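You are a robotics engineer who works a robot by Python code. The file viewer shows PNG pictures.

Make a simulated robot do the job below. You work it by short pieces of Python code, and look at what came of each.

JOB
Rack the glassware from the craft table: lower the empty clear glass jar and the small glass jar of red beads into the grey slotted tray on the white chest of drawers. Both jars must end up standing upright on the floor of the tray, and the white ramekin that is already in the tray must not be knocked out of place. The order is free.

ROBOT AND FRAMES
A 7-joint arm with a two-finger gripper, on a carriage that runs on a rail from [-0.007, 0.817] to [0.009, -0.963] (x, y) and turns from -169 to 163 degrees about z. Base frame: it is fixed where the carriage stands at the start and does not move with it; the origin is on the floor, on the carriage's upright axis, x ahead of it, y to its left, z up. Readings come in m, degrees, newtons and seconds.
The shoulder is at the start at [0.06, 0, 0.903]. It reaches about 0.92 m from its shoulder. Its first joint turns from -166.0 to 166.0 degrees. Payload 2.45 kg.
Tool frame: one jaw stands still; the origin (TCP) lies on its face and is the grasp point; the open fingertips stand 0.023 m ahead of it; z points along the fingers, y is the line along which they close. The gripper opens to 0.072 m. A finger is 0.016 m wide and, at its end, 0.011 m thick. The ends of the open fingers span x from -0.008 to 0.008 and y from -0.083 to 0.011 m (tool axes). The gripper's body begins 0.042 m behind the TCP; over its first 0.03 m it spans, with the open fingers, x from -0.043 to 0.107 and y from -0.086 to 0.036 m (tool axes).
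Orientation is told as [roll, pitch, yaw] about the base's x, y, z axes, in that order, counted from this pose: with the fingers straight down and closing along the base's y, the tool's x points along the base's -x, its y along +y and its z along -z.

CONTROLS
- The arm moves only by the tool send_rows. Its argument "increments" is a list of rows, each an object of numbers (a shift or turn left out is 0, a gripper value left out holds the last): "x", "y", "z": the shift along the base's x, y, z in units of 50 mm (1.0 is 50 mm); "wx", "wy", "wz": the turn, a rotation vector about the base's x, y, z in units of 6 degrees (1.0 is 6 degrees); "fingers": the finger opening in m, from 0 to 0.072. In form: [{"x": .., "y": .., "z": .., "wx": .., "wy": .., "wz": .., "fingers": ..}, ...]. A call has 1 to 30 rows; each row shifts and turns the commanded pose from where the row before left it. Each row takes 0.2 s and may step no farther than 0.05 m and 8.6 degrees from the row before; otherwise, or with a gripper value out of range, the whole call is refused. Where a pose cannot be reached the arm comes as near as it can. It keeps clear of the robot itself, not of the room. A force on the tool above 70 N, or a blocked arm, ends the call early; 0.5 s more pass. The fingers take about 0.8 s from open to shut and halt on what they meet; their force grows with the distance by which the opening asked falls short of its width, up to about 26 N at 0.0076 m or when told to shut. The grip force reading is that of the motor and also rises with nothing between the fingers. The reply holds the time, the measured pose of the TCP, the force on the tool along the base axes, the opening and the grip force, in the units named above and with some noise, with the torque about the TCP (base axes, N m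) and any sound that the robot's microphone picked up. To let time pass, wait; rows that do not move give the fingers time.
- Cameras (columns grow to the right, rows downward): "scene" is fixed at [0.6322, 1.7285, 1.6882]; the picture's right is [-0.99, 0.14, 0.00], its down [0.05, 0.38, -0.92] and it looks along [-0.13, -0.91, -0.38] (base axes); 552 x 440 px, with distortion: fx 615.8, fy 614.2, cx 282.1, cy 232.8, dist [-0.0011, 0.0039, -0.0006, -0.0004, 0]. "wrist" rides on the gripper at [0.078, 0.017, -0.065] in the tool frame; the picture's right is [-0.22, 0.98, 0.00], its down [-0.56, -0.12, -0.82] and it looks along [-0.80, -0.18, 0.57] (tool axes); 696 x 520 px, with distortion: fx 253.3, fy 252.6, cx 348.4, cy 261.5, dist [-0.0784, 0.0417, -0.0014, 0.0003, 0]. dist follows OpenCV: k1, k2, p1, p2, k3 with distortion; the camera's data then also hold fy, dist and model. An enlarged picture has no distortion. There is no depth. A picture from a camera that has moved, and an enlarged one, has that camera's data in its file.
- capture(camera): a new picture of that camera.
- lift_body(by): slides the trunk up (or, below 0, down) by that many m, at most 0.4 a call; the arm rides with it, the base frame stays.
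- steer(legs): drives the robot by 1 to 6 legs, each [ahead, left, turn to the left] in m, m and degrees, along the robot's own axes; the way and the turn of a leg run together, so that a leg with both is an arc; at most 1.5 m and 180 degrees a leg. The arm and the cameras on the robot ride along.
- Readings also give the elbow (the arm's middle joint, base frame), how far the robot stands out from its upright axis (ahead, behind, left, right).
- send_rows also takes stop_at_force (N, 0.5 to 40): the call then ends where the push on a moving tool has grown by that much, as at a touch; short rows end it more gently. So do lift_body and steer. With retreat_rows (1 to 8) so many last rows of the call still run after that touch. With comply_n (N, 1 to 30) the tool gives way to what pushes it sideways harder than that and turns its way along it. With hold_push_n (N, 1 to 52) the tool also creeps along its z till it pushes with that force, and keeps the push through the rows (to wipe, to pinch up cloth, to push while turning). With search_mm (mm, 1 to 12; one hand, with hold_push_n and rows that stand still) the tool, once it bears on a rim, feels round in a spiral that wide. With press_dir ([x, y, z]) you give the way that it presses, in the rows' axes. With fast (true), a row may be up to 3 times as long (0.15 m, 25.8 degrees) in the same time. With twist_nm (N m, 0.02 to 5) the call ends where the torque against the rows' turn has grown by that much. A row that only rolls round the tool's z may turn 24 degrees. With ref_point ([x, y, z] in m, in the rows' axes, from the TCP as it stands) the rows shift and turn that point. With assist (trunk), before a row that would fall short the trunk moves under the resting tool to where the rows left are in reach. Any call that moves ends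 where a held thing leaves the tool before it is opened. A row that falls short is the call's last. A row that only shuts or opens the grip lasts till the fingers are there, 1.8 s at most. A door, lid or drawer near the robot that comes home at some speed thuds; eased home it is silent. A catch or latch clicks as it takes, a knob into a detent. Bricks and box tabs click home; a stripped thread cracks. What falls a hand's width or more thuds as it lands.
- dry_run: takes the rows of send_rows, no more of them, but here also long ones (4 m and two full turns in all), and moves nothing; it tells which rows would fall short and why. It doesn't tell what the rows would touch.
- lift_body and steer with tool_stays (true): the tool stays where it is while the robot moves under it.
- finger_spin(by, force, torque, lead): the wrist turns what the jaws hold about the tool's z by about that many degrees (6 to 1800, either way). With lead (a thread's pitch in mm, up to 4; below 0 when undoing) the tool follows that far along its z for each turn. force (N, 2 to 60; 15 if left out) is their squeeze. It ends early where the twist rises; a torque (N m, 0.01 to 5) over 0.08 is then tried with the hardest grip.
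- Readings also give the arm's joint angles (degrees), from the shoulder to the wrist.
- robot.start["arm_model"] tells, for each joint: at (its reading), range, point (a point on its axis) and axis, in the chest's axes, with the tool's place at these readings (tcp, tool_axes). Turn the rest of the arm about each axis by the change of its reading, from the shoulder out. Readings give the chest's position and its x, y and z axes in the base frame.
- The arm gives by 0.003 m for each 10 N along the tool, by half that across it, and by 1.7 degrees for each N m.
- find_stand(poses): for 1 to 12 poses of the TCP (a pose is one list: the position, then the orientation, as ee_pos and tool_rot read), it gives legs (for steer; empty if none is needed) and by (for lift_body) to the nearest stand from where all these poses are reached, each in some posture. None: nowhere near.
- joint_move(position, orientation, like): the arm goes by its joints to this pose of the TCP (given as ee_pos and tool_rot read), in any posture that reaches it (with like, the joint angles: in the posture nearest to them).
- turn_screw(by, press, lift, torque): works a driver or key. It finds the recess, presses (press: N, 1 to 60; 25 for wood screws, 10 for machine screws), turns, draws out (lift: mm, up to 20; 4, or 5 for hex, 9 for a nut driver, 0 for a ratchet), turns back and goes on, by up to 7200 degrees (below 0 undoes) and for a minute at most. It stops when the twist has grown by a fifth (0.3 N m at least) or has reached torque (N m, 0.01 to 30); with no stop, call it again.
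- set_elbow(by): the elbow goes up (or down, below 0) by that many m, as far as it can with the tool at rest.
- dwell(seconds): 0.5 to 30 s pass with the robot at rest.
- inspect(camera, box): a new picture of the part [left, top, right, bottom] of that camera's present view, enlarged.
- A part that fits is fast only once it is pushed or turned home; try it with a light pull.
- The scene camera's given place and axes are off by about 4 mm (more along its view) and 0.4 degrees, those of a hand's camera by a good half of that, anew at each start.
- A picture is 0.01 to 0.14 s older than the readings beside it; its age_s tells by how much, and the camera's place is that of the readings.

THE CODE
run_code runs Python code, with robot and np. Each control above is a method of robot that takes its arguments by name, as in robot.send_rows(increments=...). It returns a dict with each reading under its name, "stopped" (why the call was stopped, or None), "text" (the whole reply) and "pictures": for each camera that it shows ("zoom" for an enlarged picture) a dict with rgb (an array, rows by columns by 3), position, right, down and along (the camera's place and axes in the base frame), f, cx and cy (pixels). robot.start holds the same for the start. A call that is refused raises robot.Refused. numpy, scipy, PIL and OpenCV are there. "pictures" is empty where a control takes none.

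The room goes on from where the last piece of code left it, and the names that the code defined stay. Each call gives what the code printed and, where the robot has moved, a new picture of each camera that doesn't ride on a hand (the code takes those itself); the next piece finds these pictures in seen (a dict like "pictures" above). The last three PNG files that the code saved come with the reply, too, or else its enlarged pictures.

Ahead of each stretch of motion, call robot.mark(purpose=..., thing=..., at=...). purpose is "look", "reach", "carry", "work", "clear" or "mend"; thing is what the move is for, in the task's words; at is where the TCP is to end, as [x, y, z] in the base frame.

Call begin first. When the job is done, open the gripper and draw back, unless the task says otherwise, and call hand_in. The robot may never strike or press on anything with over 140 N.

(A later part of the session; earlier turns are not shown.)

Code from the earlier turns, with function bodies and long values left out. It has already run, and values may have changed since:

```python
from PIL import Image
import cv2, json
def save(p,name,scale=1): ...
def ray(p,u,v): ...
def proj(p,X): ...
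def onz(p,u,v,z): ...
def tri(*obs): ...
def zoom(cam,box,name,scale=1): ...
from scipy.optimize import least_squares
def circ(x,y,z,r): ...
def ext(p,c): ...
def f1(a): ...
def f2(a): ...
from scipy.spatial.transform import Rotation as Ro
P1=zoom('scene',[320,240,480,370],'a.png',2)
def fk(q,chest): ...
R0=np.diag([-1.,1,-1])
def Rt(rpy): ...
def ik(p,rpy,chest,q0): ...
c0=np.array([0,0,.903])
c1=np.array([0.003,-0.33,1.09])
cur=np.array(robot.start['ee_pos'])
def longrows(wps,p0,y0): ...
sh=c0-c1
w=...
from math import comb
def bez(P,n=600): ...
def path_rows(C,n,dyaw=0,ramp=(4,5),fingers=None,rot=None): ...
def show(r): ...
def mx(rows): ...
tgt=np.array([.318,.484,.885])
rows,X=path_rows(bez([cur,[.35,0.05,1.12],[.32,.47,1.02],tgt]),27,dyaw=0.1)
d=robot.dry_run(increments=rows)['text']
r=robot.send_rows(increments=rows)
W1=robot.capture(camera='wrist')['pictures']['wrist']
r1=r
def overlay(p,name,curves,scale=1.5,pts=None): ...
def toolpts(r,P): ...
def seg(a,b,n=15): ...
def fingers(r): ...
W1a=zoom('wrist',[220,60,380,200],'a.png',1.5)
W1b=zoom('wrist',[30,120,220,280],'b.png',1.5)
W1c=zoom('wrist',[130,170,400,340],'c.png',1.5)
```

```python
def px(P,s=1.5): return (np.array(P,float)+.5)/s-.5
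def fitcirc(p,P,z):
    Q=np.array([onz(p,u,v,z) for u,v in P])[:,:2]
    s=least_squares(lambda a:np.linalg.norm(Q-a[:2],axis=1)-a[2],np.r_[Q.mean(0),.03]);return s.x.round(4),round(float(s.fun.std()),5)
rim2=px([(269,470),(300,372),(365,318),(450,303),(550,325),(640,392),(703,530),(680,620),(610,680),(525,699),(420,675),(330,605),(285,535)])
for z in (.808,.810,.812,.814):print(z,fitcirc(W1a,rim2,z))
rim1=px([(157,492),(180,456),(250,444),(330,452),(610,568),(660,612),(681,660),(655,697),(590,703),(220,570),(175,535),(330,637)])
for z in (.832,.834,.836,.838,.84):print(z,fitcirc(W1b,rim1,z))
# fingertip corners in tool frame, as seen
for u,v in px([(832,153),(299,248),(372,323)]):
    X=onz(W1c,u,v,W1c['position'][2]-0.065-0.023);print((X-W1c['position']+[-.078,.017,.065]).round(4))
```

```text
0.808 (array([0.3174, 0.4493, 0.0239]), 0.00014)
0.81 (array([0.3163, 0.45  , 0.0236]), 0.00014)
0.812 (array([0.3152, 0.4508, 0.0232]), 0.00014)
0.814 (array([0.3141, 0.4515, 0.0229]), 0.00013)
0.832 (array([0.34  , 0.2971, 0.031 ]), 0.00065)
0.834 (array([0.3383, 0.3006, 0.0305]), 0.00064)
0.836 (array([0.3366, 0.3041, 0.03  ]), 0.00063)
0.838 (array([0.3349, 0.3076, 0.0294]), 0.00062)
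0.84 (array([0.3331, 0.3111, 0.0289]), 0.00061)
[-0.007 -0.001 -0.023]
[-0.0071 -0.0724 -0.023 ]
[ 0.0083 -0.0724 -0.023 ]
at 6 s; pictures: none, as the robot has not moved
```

```python
def tcp_now(n=4):
    A=[];B=[]
    for i in range(n):
        c=robot.capture(camera='wrist')
        p=c['pictures']['wrist']
        Rc=np.stack([p['right'],p['down'],p['along']],1)
        R=Rc@RC.T
        A.append(p['position']-R@CAM);B.append(Ro.from_matrix(R@R0.T).as_euler('xyz',degrees=True))
    return np.mean(A,0),np.mean(B,0),np.std(A,0)
CAM=np.array([.078,.017,-.065])
RC=Rt(r1['tool_rot']).T@np.stack([W1['right'],W1['down'],W1['along']],1)
p,e,sd=tcp_now();print(p,e,sd)
tgt=np.array([.3155,.4762,.795])
rows,X=path_rows(bez([p,[.3155,.480,.85],[.3155,.479,.81],tgt]),7,ramp=(2,3))
print(X.round(4))
r=robot.send_rows(increments=rows);show(r)
if not r['stopped']:
    r=robot.send_rows(increments=[dict(fingers=0.041)]);show(r)
W2=robot.capture(camera='wrist')['pictures']['wrist'];save(W2,'a.png',1.5)
zoom('scene',[280,300,390,400],'b.png',1.5)
print(tcp_now())
```

```text
[0.31786575 0.48426766 0.883863  ] [ 0.1  0.  -0.1] [0. 0. 0.]
[[0.3179 0.4843 0.8839]
 [0.3175 0.4837 0.8789]
 [0.3168 0.4822 0.8642]
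 [0.3161 0.4805 0.8444]
 [0.3157 0.4791 0.8246]
 [0.3155 0.4778 0.8081]
 [0.3155 0.4767 0.7983]
 [0.3155 0.4762 0.795 ]]
stopped None; t 7.7; ee_pos [0.3139, 0.4761, 0.7962]; tool_rot [0.1, 0.0, 0.0]; force [-0.4, 0.1, -1.1]; torque [0.02, -0.05, -0.03]; finger_gap 0.0719; gripper_force 0.0; joint angles [-31.3, 50.5, 49.1, 96.7, -63.0, 64.3, 80.6]; chest position [0.0008, 0.0002, 0.902]; robot x, y, heading [0.0018, 0.0008, -0.4]; {}
stopped None; t 8.9; ee_pos [0.3138, 0.4759, 0.7964]; tool_rot [0.0, 0.0, 0.0]; force [0.6, 0.2, 0.0]; torque [-0.01, 0.02, 0.0]; finger_gap 0.0463; gripper_force 15.3; joint angles [-31.3, 50.5, 49.1, 96.7, -63.0, 64.3, 80.6]; chest position [0.0008, 0.0001, 0.902]; robot x, y, heading [0.0018, 0.0008, -0.4]; {}
(array([0.31445578, 0.47886159, 0.79485372]), array([ 0.13252166,  0.0027674 , -0.1351934 ]), array([0.00000000e+00, 4.44564414e-06, 2.47378145e-08]))
at 12 s; pictures: scene, a.png, b.png
```

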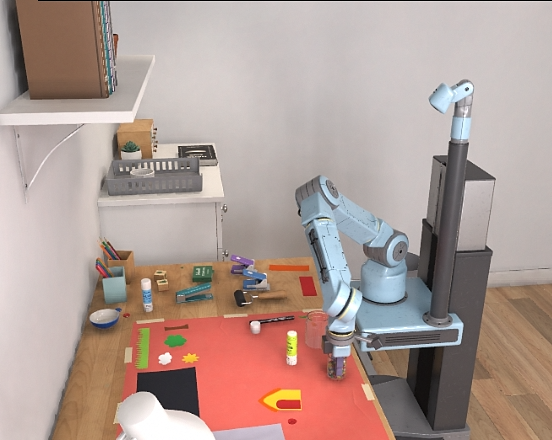

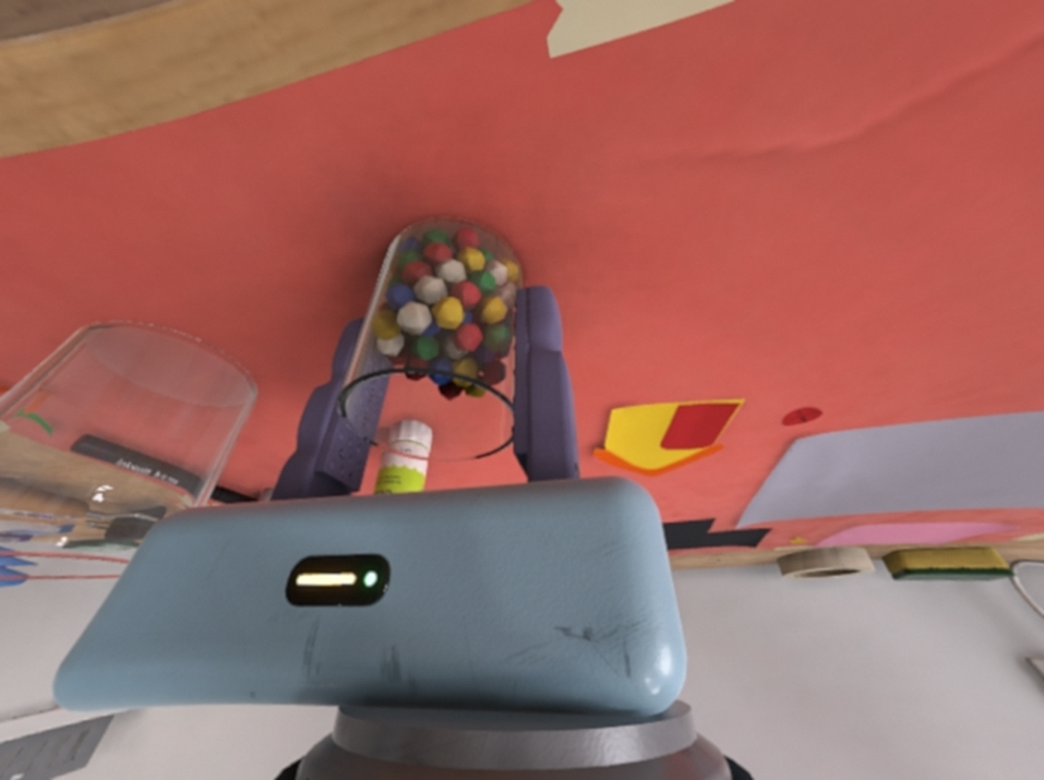

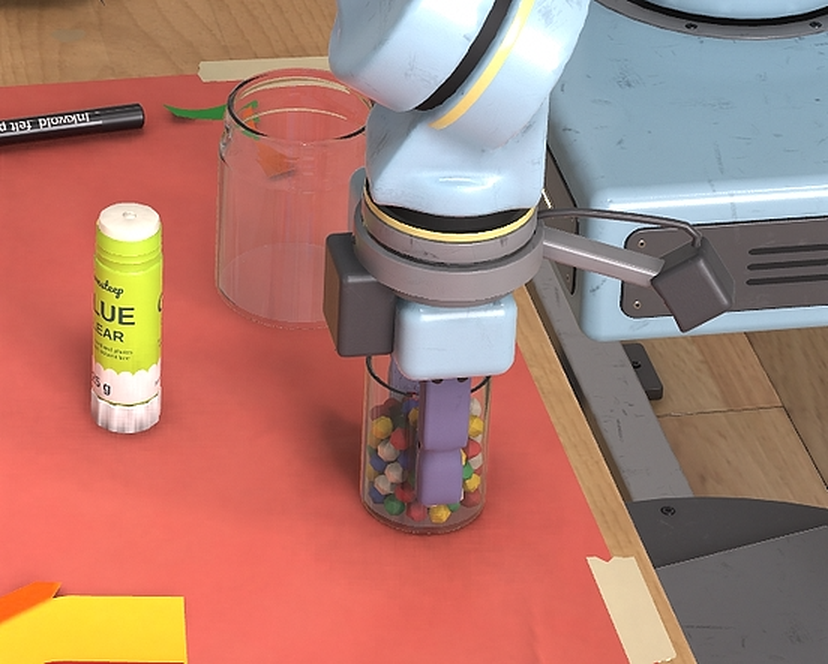

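```python
zg2=r['ee_pos'][2]
robot.mark(purpose='carry',thing='small glass jar of beads',at=[.680,-.628,1.0])
r=robot.lift_body(by=0.19);show(r)
assert not r['stopped'] and r['finger_gap']>0.044
r=robot.steer(legs=[[0.003,-0.33,0]]);show(r)
print(r['text'])
W3=robot.capture(camera='wrist')['pictures']['wrist'];save(W3,'a.png',1.5)
p=np.array(r['ee_pos'])
tgt=np.array([.680,-.628,1.075])
rows,X=path_rows(bez([p,[.42,-.12,1.12],[.665,-.60,1.16],tgt]),26,dyaw=90-r['tool_rot'][2],ramp=(5,6))
print(mx(rows),X[-14:].round(3)); print(robot.dry_run(increments=rows)['text'])
```

```text
stopped None; t 15.7; ee_pos [0.3157, 0.4761, 0.9864]; tool_rot [0.1, 0.0, 0.0]; force [0.6, 0.0, -0.9]; torque [0.01, -0.01, -0.01]; finger_gap 0.0463; gripper_force 15.5; joint angles [-30.9, 50.8, 49.8, 96.6, -63.7, 64.8, 80.7]; chest position [-0.0005, -0.0013, 1.0917]; robot x, y, heading [0.0018, 0.0008, -0.4]; {}
stopped None; t 18.4; ee_pos [0.3178, 0.1449, 0.986]; tool_rot [0.1, 0.0, -0.1]; force [-0.3, -1.3, -0.9]; torque [0.03, 0.01, -0.01]; finger_gap 0.0463; gripper_force 15.4; joint angles [-30.9, 50.8, 49.8, 96.6, -63.7, 64.8, 80.7]; chest position [0.0032, -0.3319, 1.0921]; robot x, y, heading [0.0033, -0.3296, -0.1]; {}
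t: 18.4
ee_pos: [0.3178, 0.1449, 0.986]
tool_rot: [0.1, 0.0, -0.1]
force: [-0.3, -1.3, -0.9]
torque: [0.03, 0.01, -0.01]
finger_gap: 0.0463
gripper_force: 15.4
joint angles: [-30.9, 50.8, 49.8, 96.6, -63.7, 64.8, 80.7]
elbow: [0.3299, -0.137, 1.3303]
trunk travel left (down, up): [-0.575, 0.015]
robot x, y, heading: [0.0033, -0.3296, -0.1]
stands out: [0.405, 0.228, 1.36, 0.842]
chest position: [0.0032, -0.3319, 1.0921]
chest axes: [[1.0, 0.0, 0.0002], [0.0, 1.0, 0.0002], [-0.0002, -0.0002, 1.0]]
0.8619013087318534 [[ 0.494 -0.253  1.103]
 [ 0.513 -0.292  1.108]
 [ 0.532 -0.33   1.113]
 [ 0.55  -0.369  1.116]
 [ 0.569 -0.408  1.118]
 [ 0.588 -0.446  1.12 ]
 [ 0.607 -0.485  1.119]
 [ 0.627 -0.523  1.117]
 [ 0.644 -0.558  1.112]
 [ 0.659 -0.586  1.105]
 [ 0.669 -0.607  1.096]
 [ 0.676 -0.621  1.087]
 [ 0.679 -0.627  1.078]
 [ 0.68  -0.628  1.075]]
every row is in reach
at 20 s; pictures: scene, a.png
```

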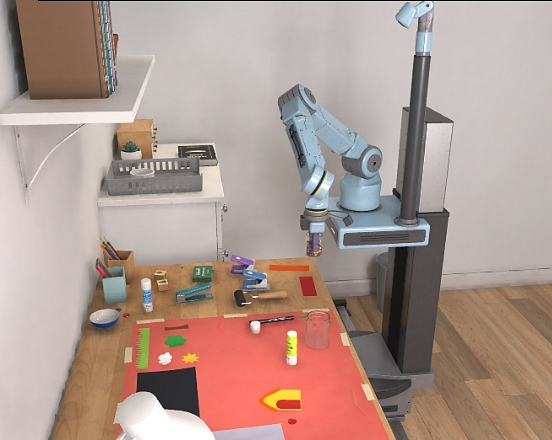

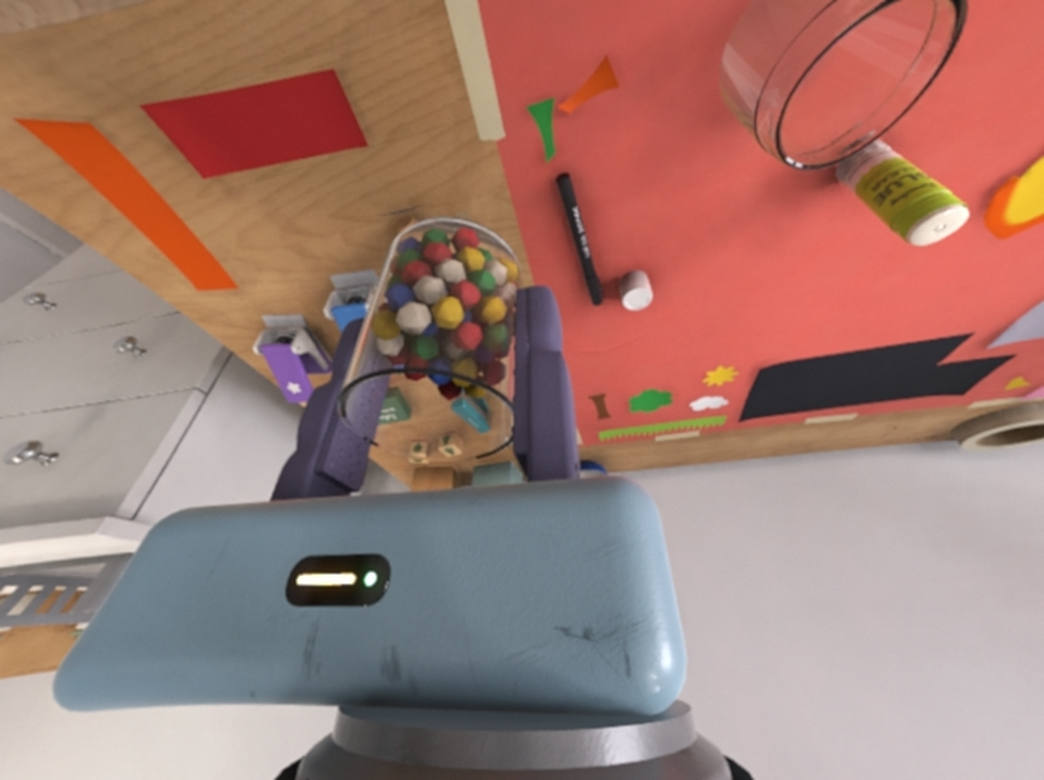

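```python
r=robot.send_rows(increments=rows);show(r)
W4=robot.capture(camera='wrist')['pictures']['wrist']
def trayC(z): return [seg([.631,-.458,z],[.972,-.458,z],40),seg([.635,-.698,z],[.972,-.698,z],40),seg([.631,-.458,z],[.635,-.698,z],40)]
overlay(W4,'a.png',trayC(.953)+trayC(1.014)[:2]+[circ(.852,-.572,.996,.045),circ(r['ee_pos'][0]+.0235,r['ee_pos'][1],.953,.024)])
zoom('scene',[95,100,245,220],'b.png',1.5)
```

```text
stopped None; t 29.8; ee_pos [0.6809, -0.6282, 1.0758]; tool_rot [-0.2, 0.0, 90.1]; force [-1.2, -0.6, -0.6]; torque [-0.03, 0.04, -0.05]; finger_gap 0.0463; gripper_force 15.6; joint angles [41.6, 63.5, 52.1, 44.8, -77.5, 103.6, -130.3]; chest position [0.0017, -0.3327, 1.0931]; robot x, y, heading [0.0017, -0.3329, 0.4]; {}
at 31 s; pictures: scene, a.png, b.png
```

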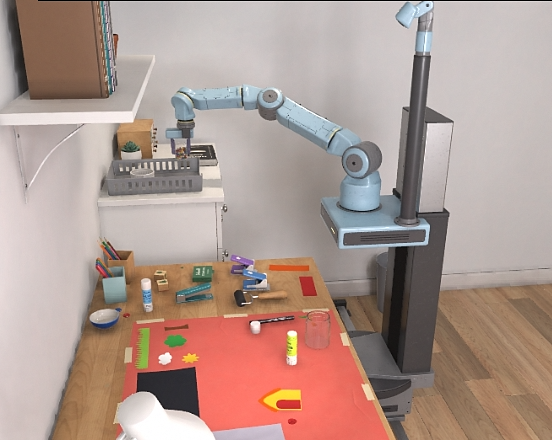

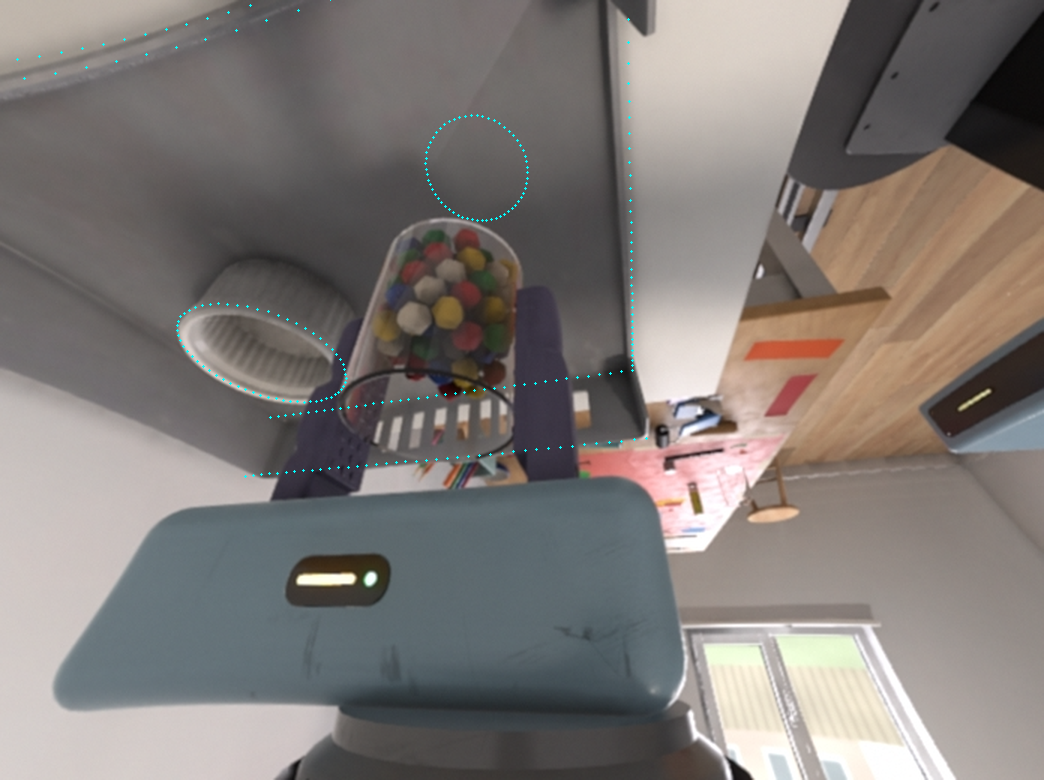

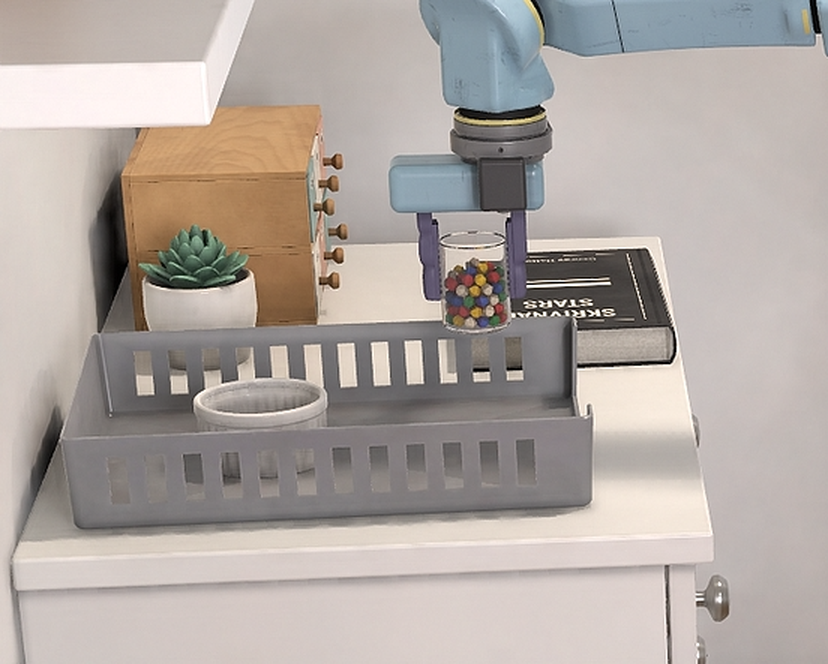

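```python
zoom('wrist',[410,275,530,380],'c.png',1.5)
p=np.array(r['ee_pos'])
rows,X=path_rows(bez([p,[p[0],p[1],1.009]]),6,ramp=(2,3))
r=robot.send_rows(increments=rows);show(r)
assert not r['stopped'] and r['force'][2]<2
r=robot.send_rows(increments=[dict(z=-0.0012/0.05)]*16,stop_at_force=2.5);show(r)
W5=robot.capture(camera='wrist')['pictures']['wrist'];save(W5,'a.png',1.5)
zoom('scene',[120,125,220,205],'b.png',1.5)
```

```text
stopped None; t 37.8; ee_pos [0.6797, -0.6279, 1.0084]; tool_rot [-0.1, 0.0, 90.1]; force [-0.4, -0.6, -1.3]; torque [0.01, 0.04, 0.0]; finger_gap 0.0463; gripper_force 15.8; joint angles [44.3, 67.8, 54.7, 51.5, -78.9, 94.9, -122.4]; chest position [0.002, -0.3324, 1.0933]; robot x, y, heading [0.0017, -0.3329, 0.4]; {}
stopped stopped in row 10: the force on the tool changed by as much as was asked; the commanded pose now lies on the row's line, as far along as the tool got; t 40.6; ee_pos [0.6808, -0.6286, 0.9984]; tool_rot [-0.2, 0.0, 90.1]; force [0.2, 0.3, -0.4]; torque [0.0, 0.01, -0.02]; finger_gap 0.0463; gripper_force 15.4; joint angles [44.4, 68.3, 54.5, 52.2, -78.6, 93.7, -121.6]; chest position [0.002, -0.3324, 1.0933]; robot x, y, heading [0.0017, -0.3329, 0.4]; {}
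at 41 s; pictures: scene, c.png, a.png, b.png
```

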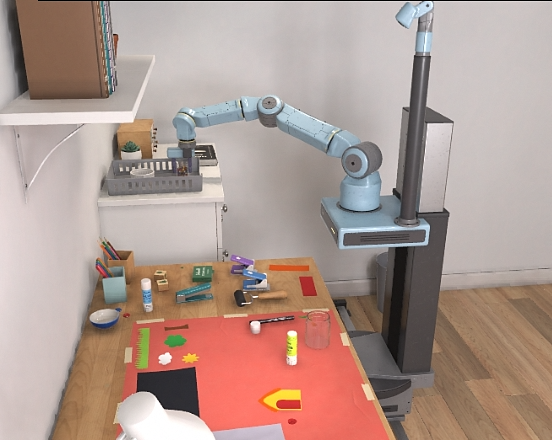

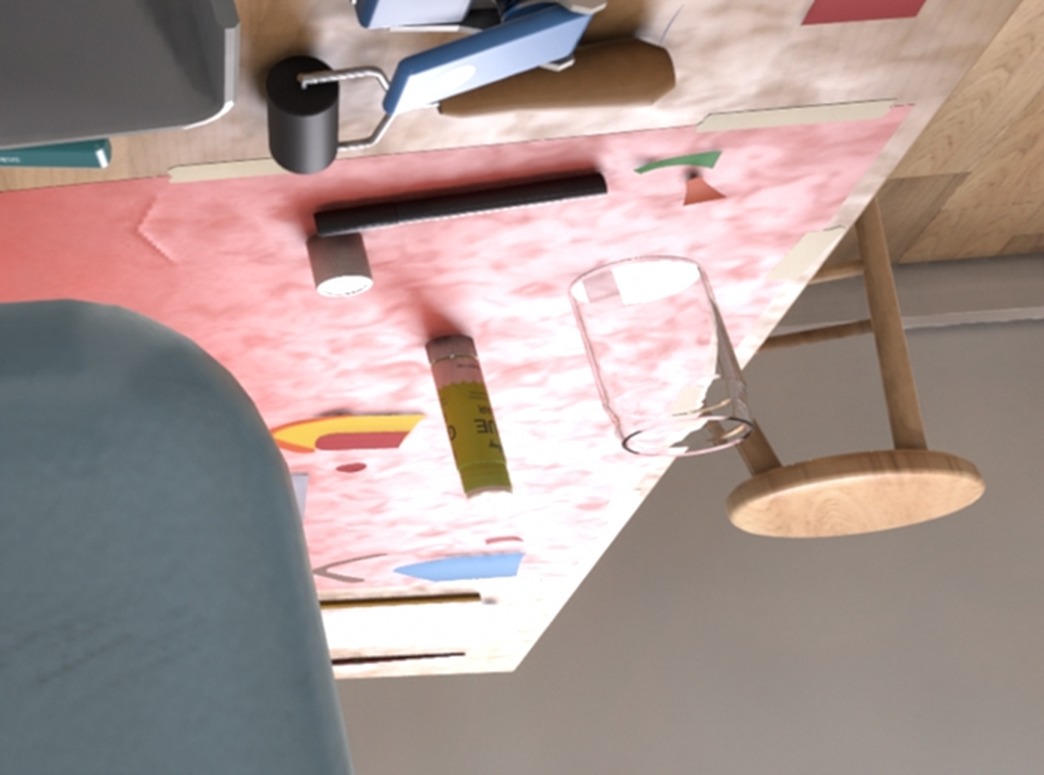

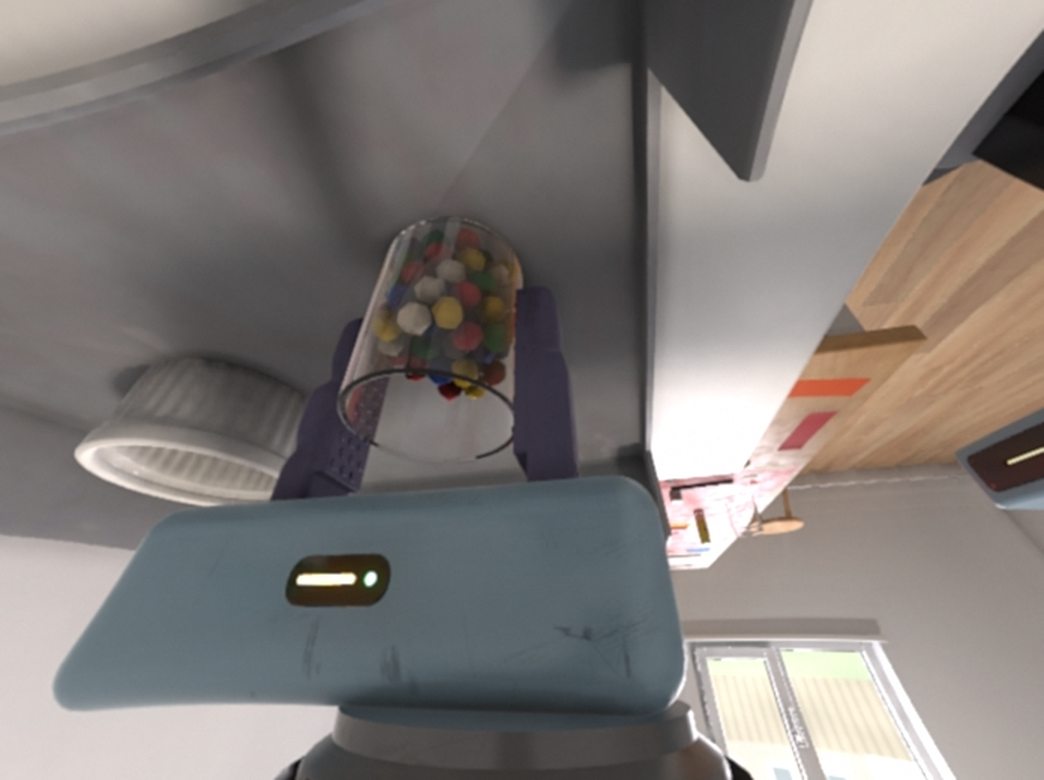

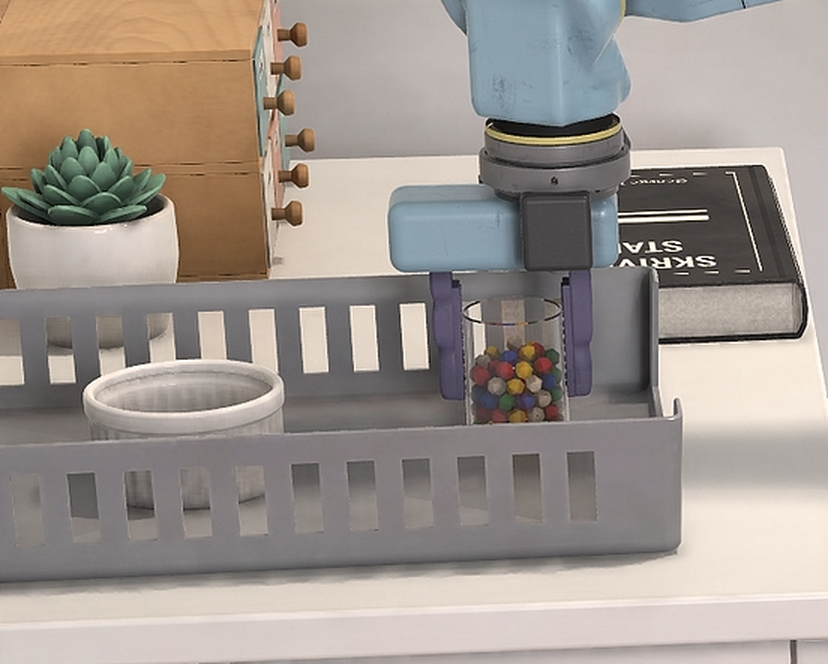

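```python
p=np.array(r['ee_pos']); zplace2=p[2]
p1=p+[-0.007,0,0.002]
tgt=np.array([.301,.304,.880])
C=np.vstack([bez([p1,p1+[0,0,.035]],50),bez([p1+[0,0,.035],p1+[0,0,.085],[.655,-.59,1.095],[.62,-.51,1.095]]),bez([[.62,-.51,1.095],[.50,-.235,1.095],[.305,.29,1.02],tgt])])
rows,X=path_rows(C,30,ramp=(4,5),dyaw=-0.1)
print(mx(rows),X.round(3)); d=robot.dry_run(increments=rows)['text'];print(d)
assert mx(rows)<1 and 'every row' in d
robot.mark(purpose='clear',thing='small glass jar of beads',at=[float(v) for v in X[5]])
r=robot.send_rows(increments=[dict(fingers=0.072),dict(x=-0.007/0.05,z=0.002/0.05)]);show(r)
assert not r['stopped'] and r['finger_gap']>0.07
robot.mark(purpose='reach',thing='empty clear glass jar',at=[.302,.304,.82])
r=robot.send_rows(increments=rows);show(r)
r6=r
W6=robot.capture(camera='wrist')['pictures']['wrist'];save(W6,'a.png',1.5)
zoom('scene',[120,125,220,205],'b.png',1.5)
S6=zoom('scene',[280,280,360,355],'c.png',2)
```

```text
0.8836310531035528 [[ 6.740e-01 -6.290e-01  1.000e+00]
 [ 6.740e-01 -6.290e-01  1.006e+00]
 [ 6.740e-01 -6.290e-01  1.022e+00]
 [ 6.730e-01 -6.270e-01  1.050e+00]
 [ 6.640e-01 -6.070e-01  1.080e+00]
 [ 6.460e-01 -5.690e-01  1.092e+00]
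 [ 6.280e-01 -5.280e-01  1.095e+00]
 [ 6.100e-01 -4.880e-01  1.095e+00]
 [ 5.930e-01 -4.470e-01  1.094e+00]
 [ 5.760e-01 -4.060e-01  1.092e+00]
 [ 5.590e-01 -3.660e-01  1.090e+00]
 [ 5.430e-01 -3.250e-01  1.086e+00]
 [ 5.260e-01 -2.840e-01  1.083e+00]
 [ 5.100e-01 -2.430e-01  1.078e+00]
 [ 4.940e-01 -2.020e-01  1.073e+00]
 [ 4.780e-01 -1.620e-01  1.068e+00]
 [ 4.620e-01 -1.210e-01  1.062e+00]
 [ 4.460e-01 -8.000e-02  1.055e+00]
 [ 4.300e-01 -4.000e-02  1.047e+00]
 [ 4.150e-01  1.000e-03  1.039e+00]
 [ 3.990e-01  4.100e-02  1.029e+00]
 [ 3.840e-01  8.100e-02  1.019e+00]
 [ 3.690e-01  1.210e-01  1.007e+00]
 [ 3.540e-01  1.600e-01  9.930e-01]
 [ 3.400e-01  1.990e-01  9.780e-01]
 [ 3.260e-01  2.360e-01  9.580e-01]
 [ 3.140e-01  2.680e-01  9.370e-01]
 [ 3.060e-01  2.890e-01  9.160e-01]
 [ 3.020e-01  3.000e-01  8.970e-01]
 [ 3.010e-01  3.030e-01  8.840e-01]
 [ 3.010e-01  3.040e-01  8.800e-01]]
every row is in reach
stopped None; t 41.9; ee_pos [0.6735, -0.6264, 1.0009]; tool_rot [-0.2, 0.0, 90.1]; force [0.9, 0.2, -0.7]; torque [-0.01, 0.05, 0.01]; finger_gap 0.0715; gripper_force 0.1; joint angles [45.7, 67.3, 55.0, 55.1, -78.3, 92.5, -119.9]; chest position [0.0021, -0.3323, 1.0933]; robot x, y, heading [0.0017, -0.3329, 0.4]; {}
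stopped None; t 48.3; ee_pos [0.3005, 0.3046, 0.881]; tool_rot [-0.2, 0.0, 90.1]; force [-0.3, -0.2, -0.8]; torque [0.01, 0.0, 0.0]; finger_gap 0.0715; gripper_force 0.1; joint angles [-50.1, 76.8, 52.2, 56.2, -79.1, 80.9, -18.0]; chest position [0.002, -0.3323, 1.0932]; robot x, y, heading [0.0017, -0.3329, 0.4]; {}
at 48 s; pictures: scene, a.png, b.png, c.png
```

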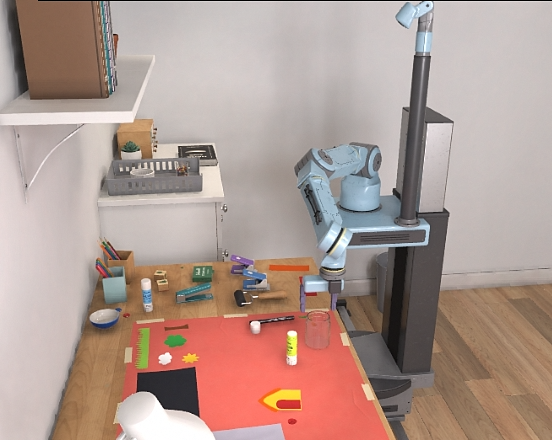

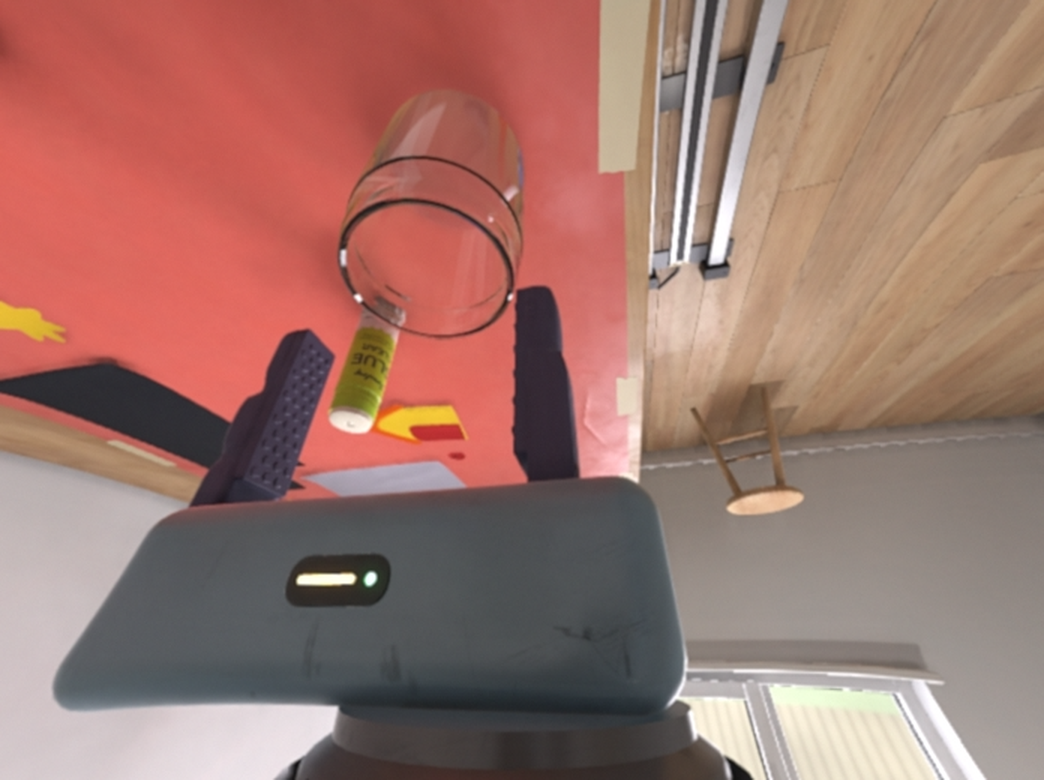

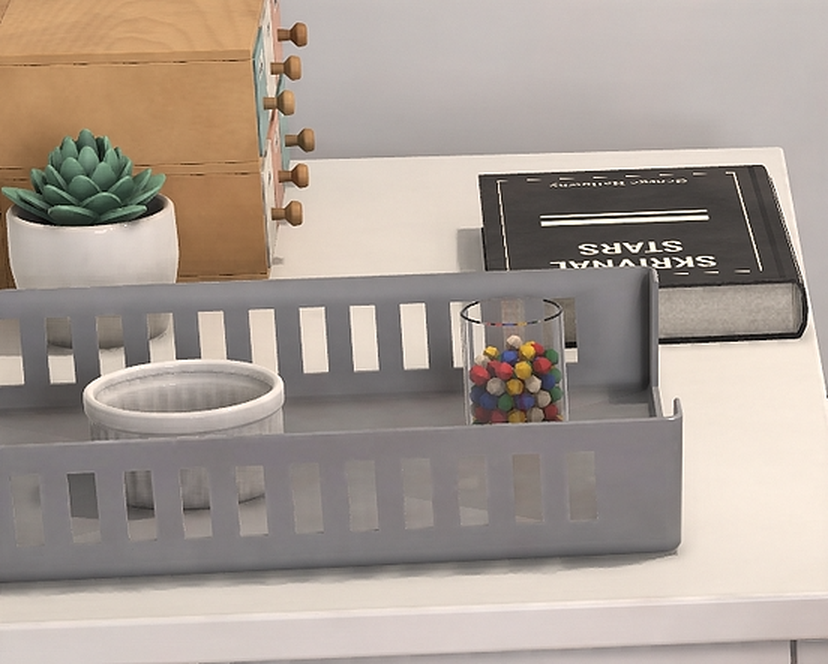

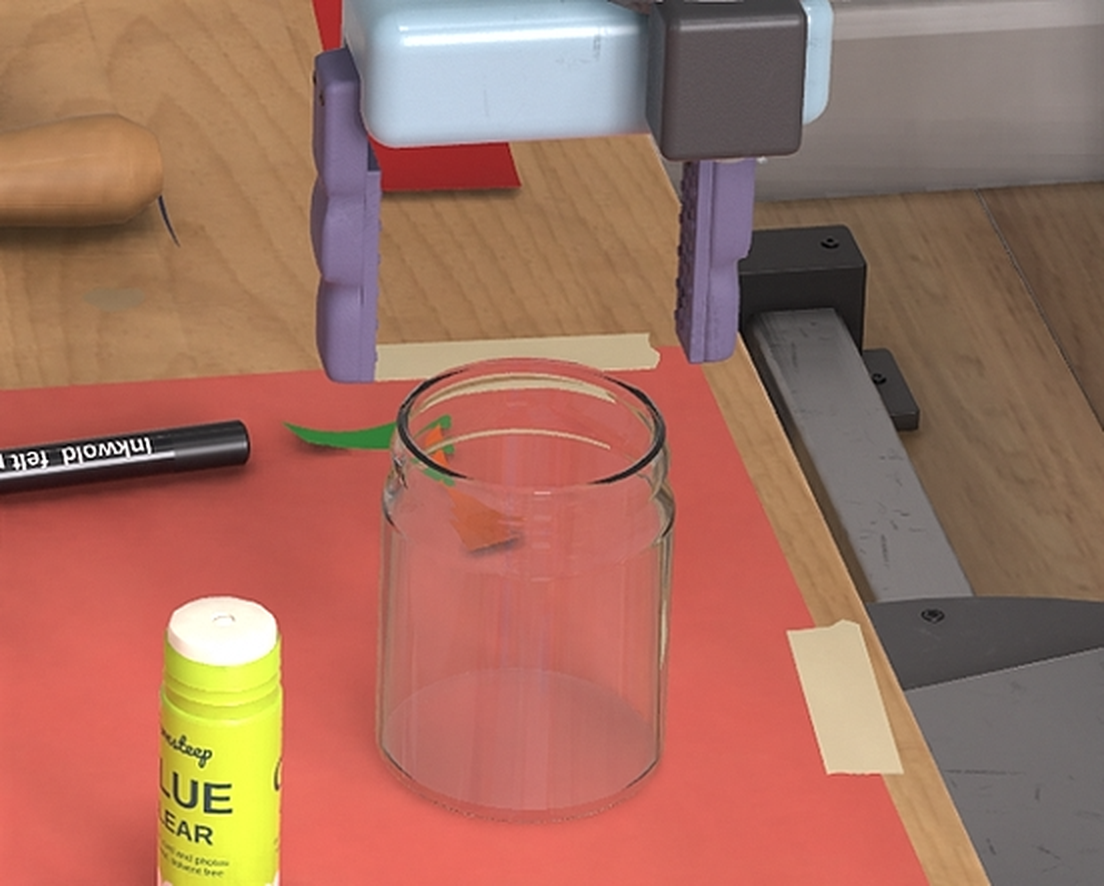

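```python
W6a=zoom('wrist',[170,50,400,260],'a.png',1.5)
pc=W6a['position']-Rt(r6['tool_rot'])@CAM;print(pc)
overlay(W6a,'a.png',[circ(.3366,.3041,.752,.0338),circ(.3366,.3041,.818,.0338),circ(.3366,.3041,.836,.0305)])
W6b=zoom('wrist',[210,115,370,235],'b.png',1.5)
S6b=zoom('scene',[298,292,342,327],'c.png',2)
```

```text
[0.30189063 0.30542995 0.88055974]
at 48 s; pictures: a.png, b.png, c.png
```

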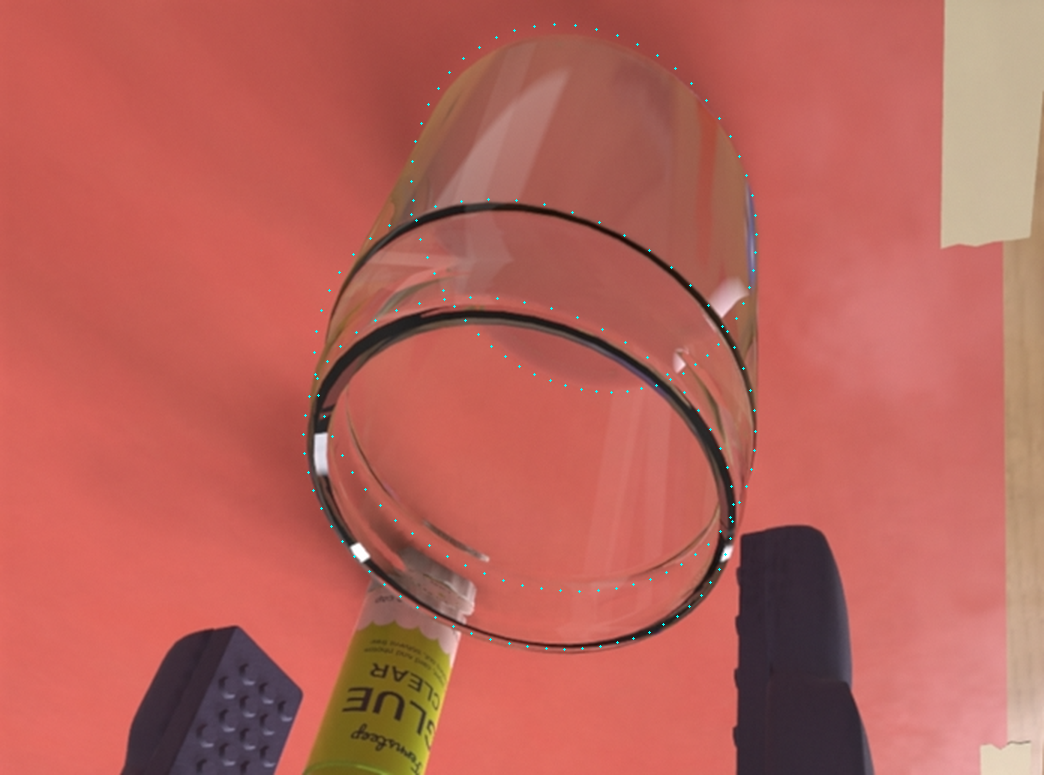

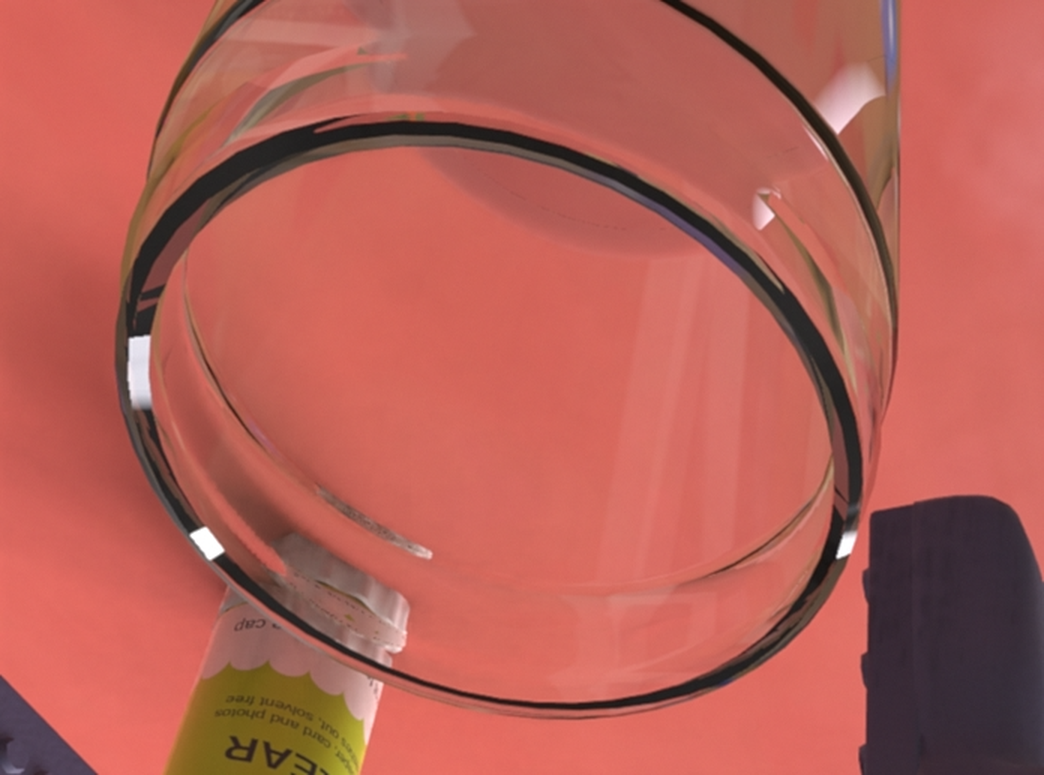

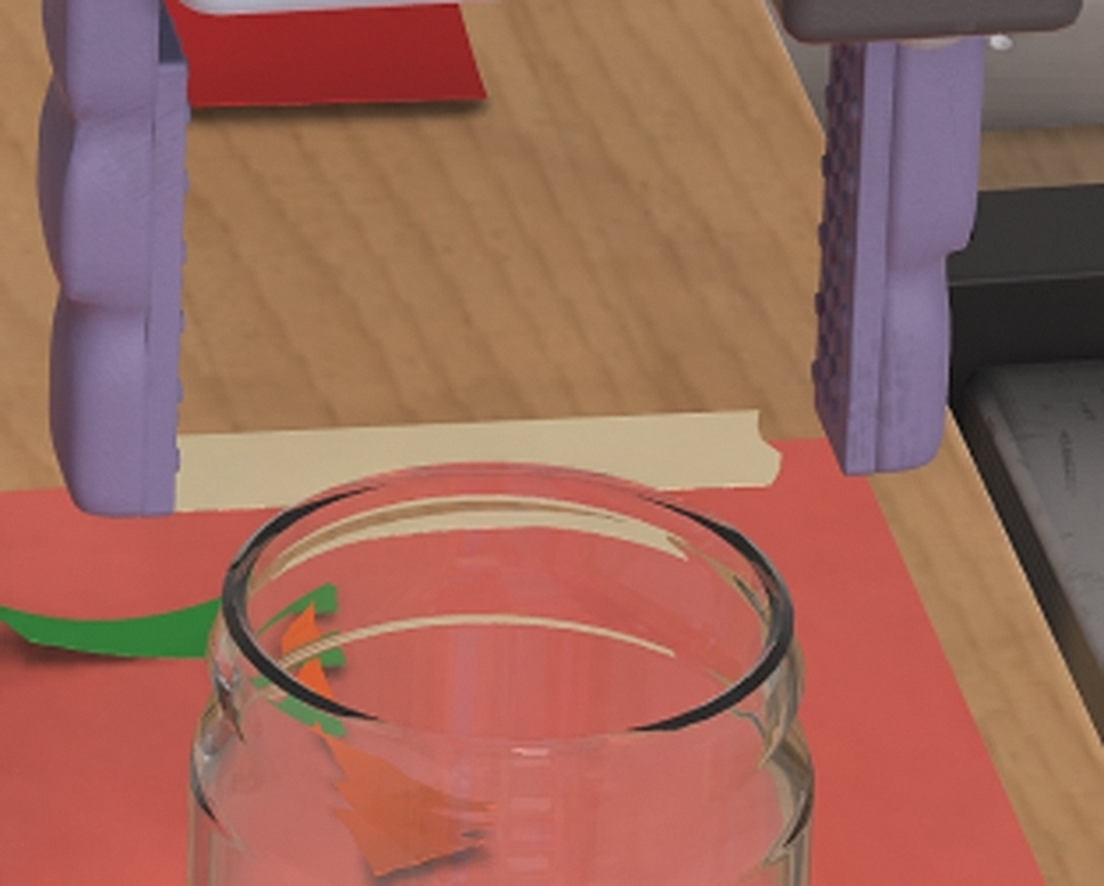

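```python
rim=px([(118,345),(140,250),(200,180),(300,130),(400,113),(520,130),(640,178),(750,255),(825,355),(863,490),(835,590),(740,685),(570,717),(420,690),(300,640),(195,550),(135,450)])
for z in (.833,.835,.837,.839):
    a,sd=fitcirc(W6b,rim,z);print(z,a,sd,(a[:2]-pc[:2]).round(4))
for u,v in px([(740,536),(237,626),(304,692)]):
    print('tip',(onz(W6a,u,v,pc[2]-.023)-pc).round(4))
# scene: finger near corners
A=[onz(S6b,*px((u,v),2),0.858) for u,v in [(174,513),(846,474)]];print(A, np.mean(A,0)-[0,.008,0],np.linalg.norm(A[0]-A[1]))
rs=px([(221,605),(260,530),(380,478),(505,461),(660,490),(770,560),(795,620),(750,690),(660,731),(370,723),(270,680)],2)
for z in (.835,.836,.837,.838):print(z,fitcirc(S6b,rs,z))
# body silhouette tangents in the wrist view
def tang(p,u,v):
    o,d=ray(p,u,v);n=np.array([d[1],-d[0]]);n/=np.linalg.norm(n);return o[:2],n
for uv in px([(757,250),(757,400),(425,120),(345,275)]):
    o,n=tang(W6a,*uv);print('side',n.round(2),((np.array([.3366,.305])-o)@n).round(4))
```

```text
0.833 [0.338  0.3075 0.0314] 0.00036 [0.0361 0.0021]
0.835 [0.3371 0.3061 0.0308] 0.00036 [0.0352 0.0007]
0.837 [0.3361 0.3047 0.0303] 0.00035 [ 0.0342 -0.0007]
0.839 [0.3352 0.3032 0.0297] 0.00034 [ 0.0333 -0.0022]
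tip [ 0.0008 -0.0066 -0.023 ]
tip [ 0.0716 -0.0063 -0.023 ]
tip [ 0.0712  0.008  -0.023 ]
[array([0.37638679, 0.31300189, 0.858     ]), array([0.30358816, 0.31462634, 0.858     ])] [0.33998747 0.30581411 0.858     ] 0.0728167506836406
0.835 (array([0.3366, 0.298 , 0.0306]), 0.00043)
0.836 (array([0.337 , 0.2997, 0.0306]), 0.00042)
0.837 (array([0.3373, 0.3013, 0.0306]), 0.00042)
0.838 (array([0.3377, 0.303 , 0.0305]), 0.00042)
side [ 0.98 -0.22] 0.0338
side [ 0.98 -0.22] 0.0339
side [ 0.57 -0.82] -0.0339
side [ 0.58 -0.82] -0.0337
at 48 s; pictures: none, as the robot has not moved
```

```python
p=np.array(r['ee_pos'])
rows,X=path_rows(bez([p,p+[-.0014,0,-.01],p+[-.0014,0,-.031]]),4,ramp=(1.5,2))
r=robot.send_rows(increments=rows);show(r)
S7=zoom('scene',[296,298,342,335],'c.png',2)
W7=zoom('wrist',[150,70,400,300],'a.png',1.5)
pc=W7['position']-Rt(r['tool_rot'])@CAM;print(pc)
x,y=pc[0]+.036,pc[1]
overlay(W7,'a.png',[circ(x,y,.752,.0338),circ(x,y,.818,.0338),circ(x,y,.836,.0305)])
```

```text
stopped None; t 49.4; ee_pos [0.298, 0.3041, 0.8507]; tool_rot [-0.2, 0.0, 90.1]; force [0.1, 0.0, 0.1]; torque [0.0, -0.02, 0.03]; finger_gap 0.0715; gripper_force 0.2; joint angles [-50.6, 79.3, 51.3, 56.0, -79.2, 78.1, -16.4]; chest position [0.002, -0.3324, 1.0933]; robot x, y, heading [0.0017, -0.3329, 0.4]; {}
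[0.29829063 0.30592995 0.84875974]
at 49 s; pictures: scene, c.png, a.png
```

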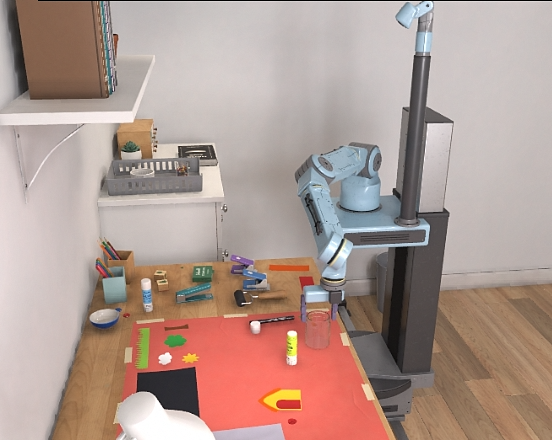

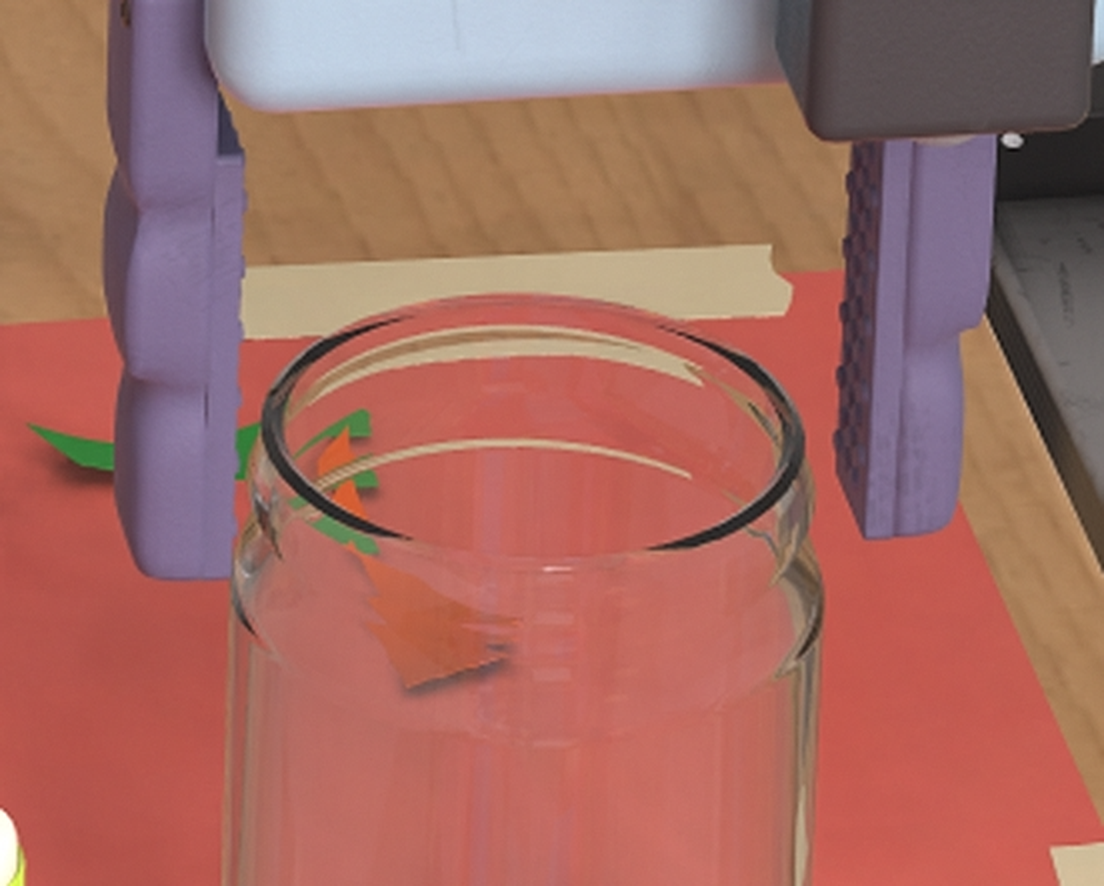

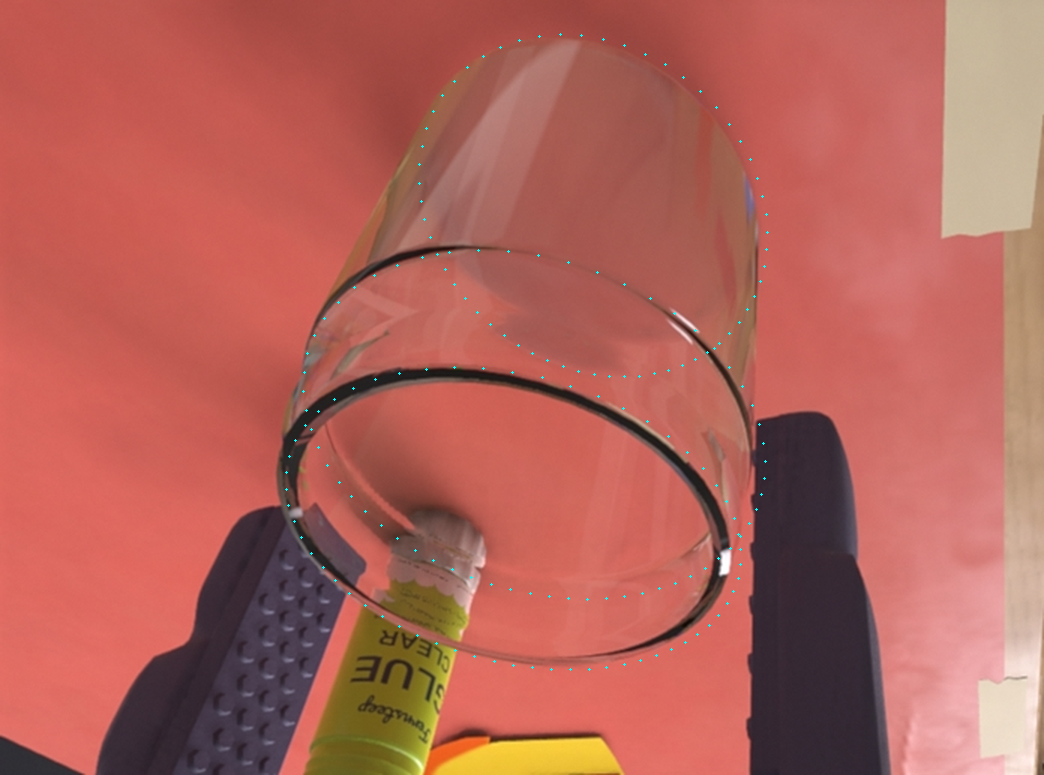

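```python
rows=[dict(x=.0015/.05,z=-.002/.05),dict(z=-.004/.05)]+[dict(z=-.005/.05)]*5+[dict(z=-.003/.05),dict(z=-.002/.05)]
r=robot.send_rows(increments=rows,stop_at_force=4);show(r)
S8=zoom('scene',[290,300,350,352],'c.png',2)
W8=zoom('wrist',[130,100,400,340],'a.png',1.5)
pc=W8['position']-Rt(r['tool_rot'])@CAM;print(pc)
x,y=pc[0]+.036,pc[1]
overlay(W8,'a.png',[circ(x,y,.752,.0338),circ(x,y,.818,.0338),circ(x,y,.836,.0305)])
```

```text
stopped None; t 51.5; ee_pos [0.3006, 0.3046, 0.8137]; tool_rot [-0.2, 0.0, 90.1]; force [-0.6, 0.6, -0.7]; torque [-0.05, -0.01, 0.0]; finger_gap 0.0715; gripper_force 0.0; joint angles [-50.9, 83.2, 51.7, 53.8, -81.2, 76.4, -16.1]; chest position [0.0028, -0.3327, 1.0916]; robot x, y, heading [0.0017, -0.3329, 0.4]; {}
[0.30169063 0.30572995 0.81185974]
at 52 s; pictures: scene, c.png, a.png
```

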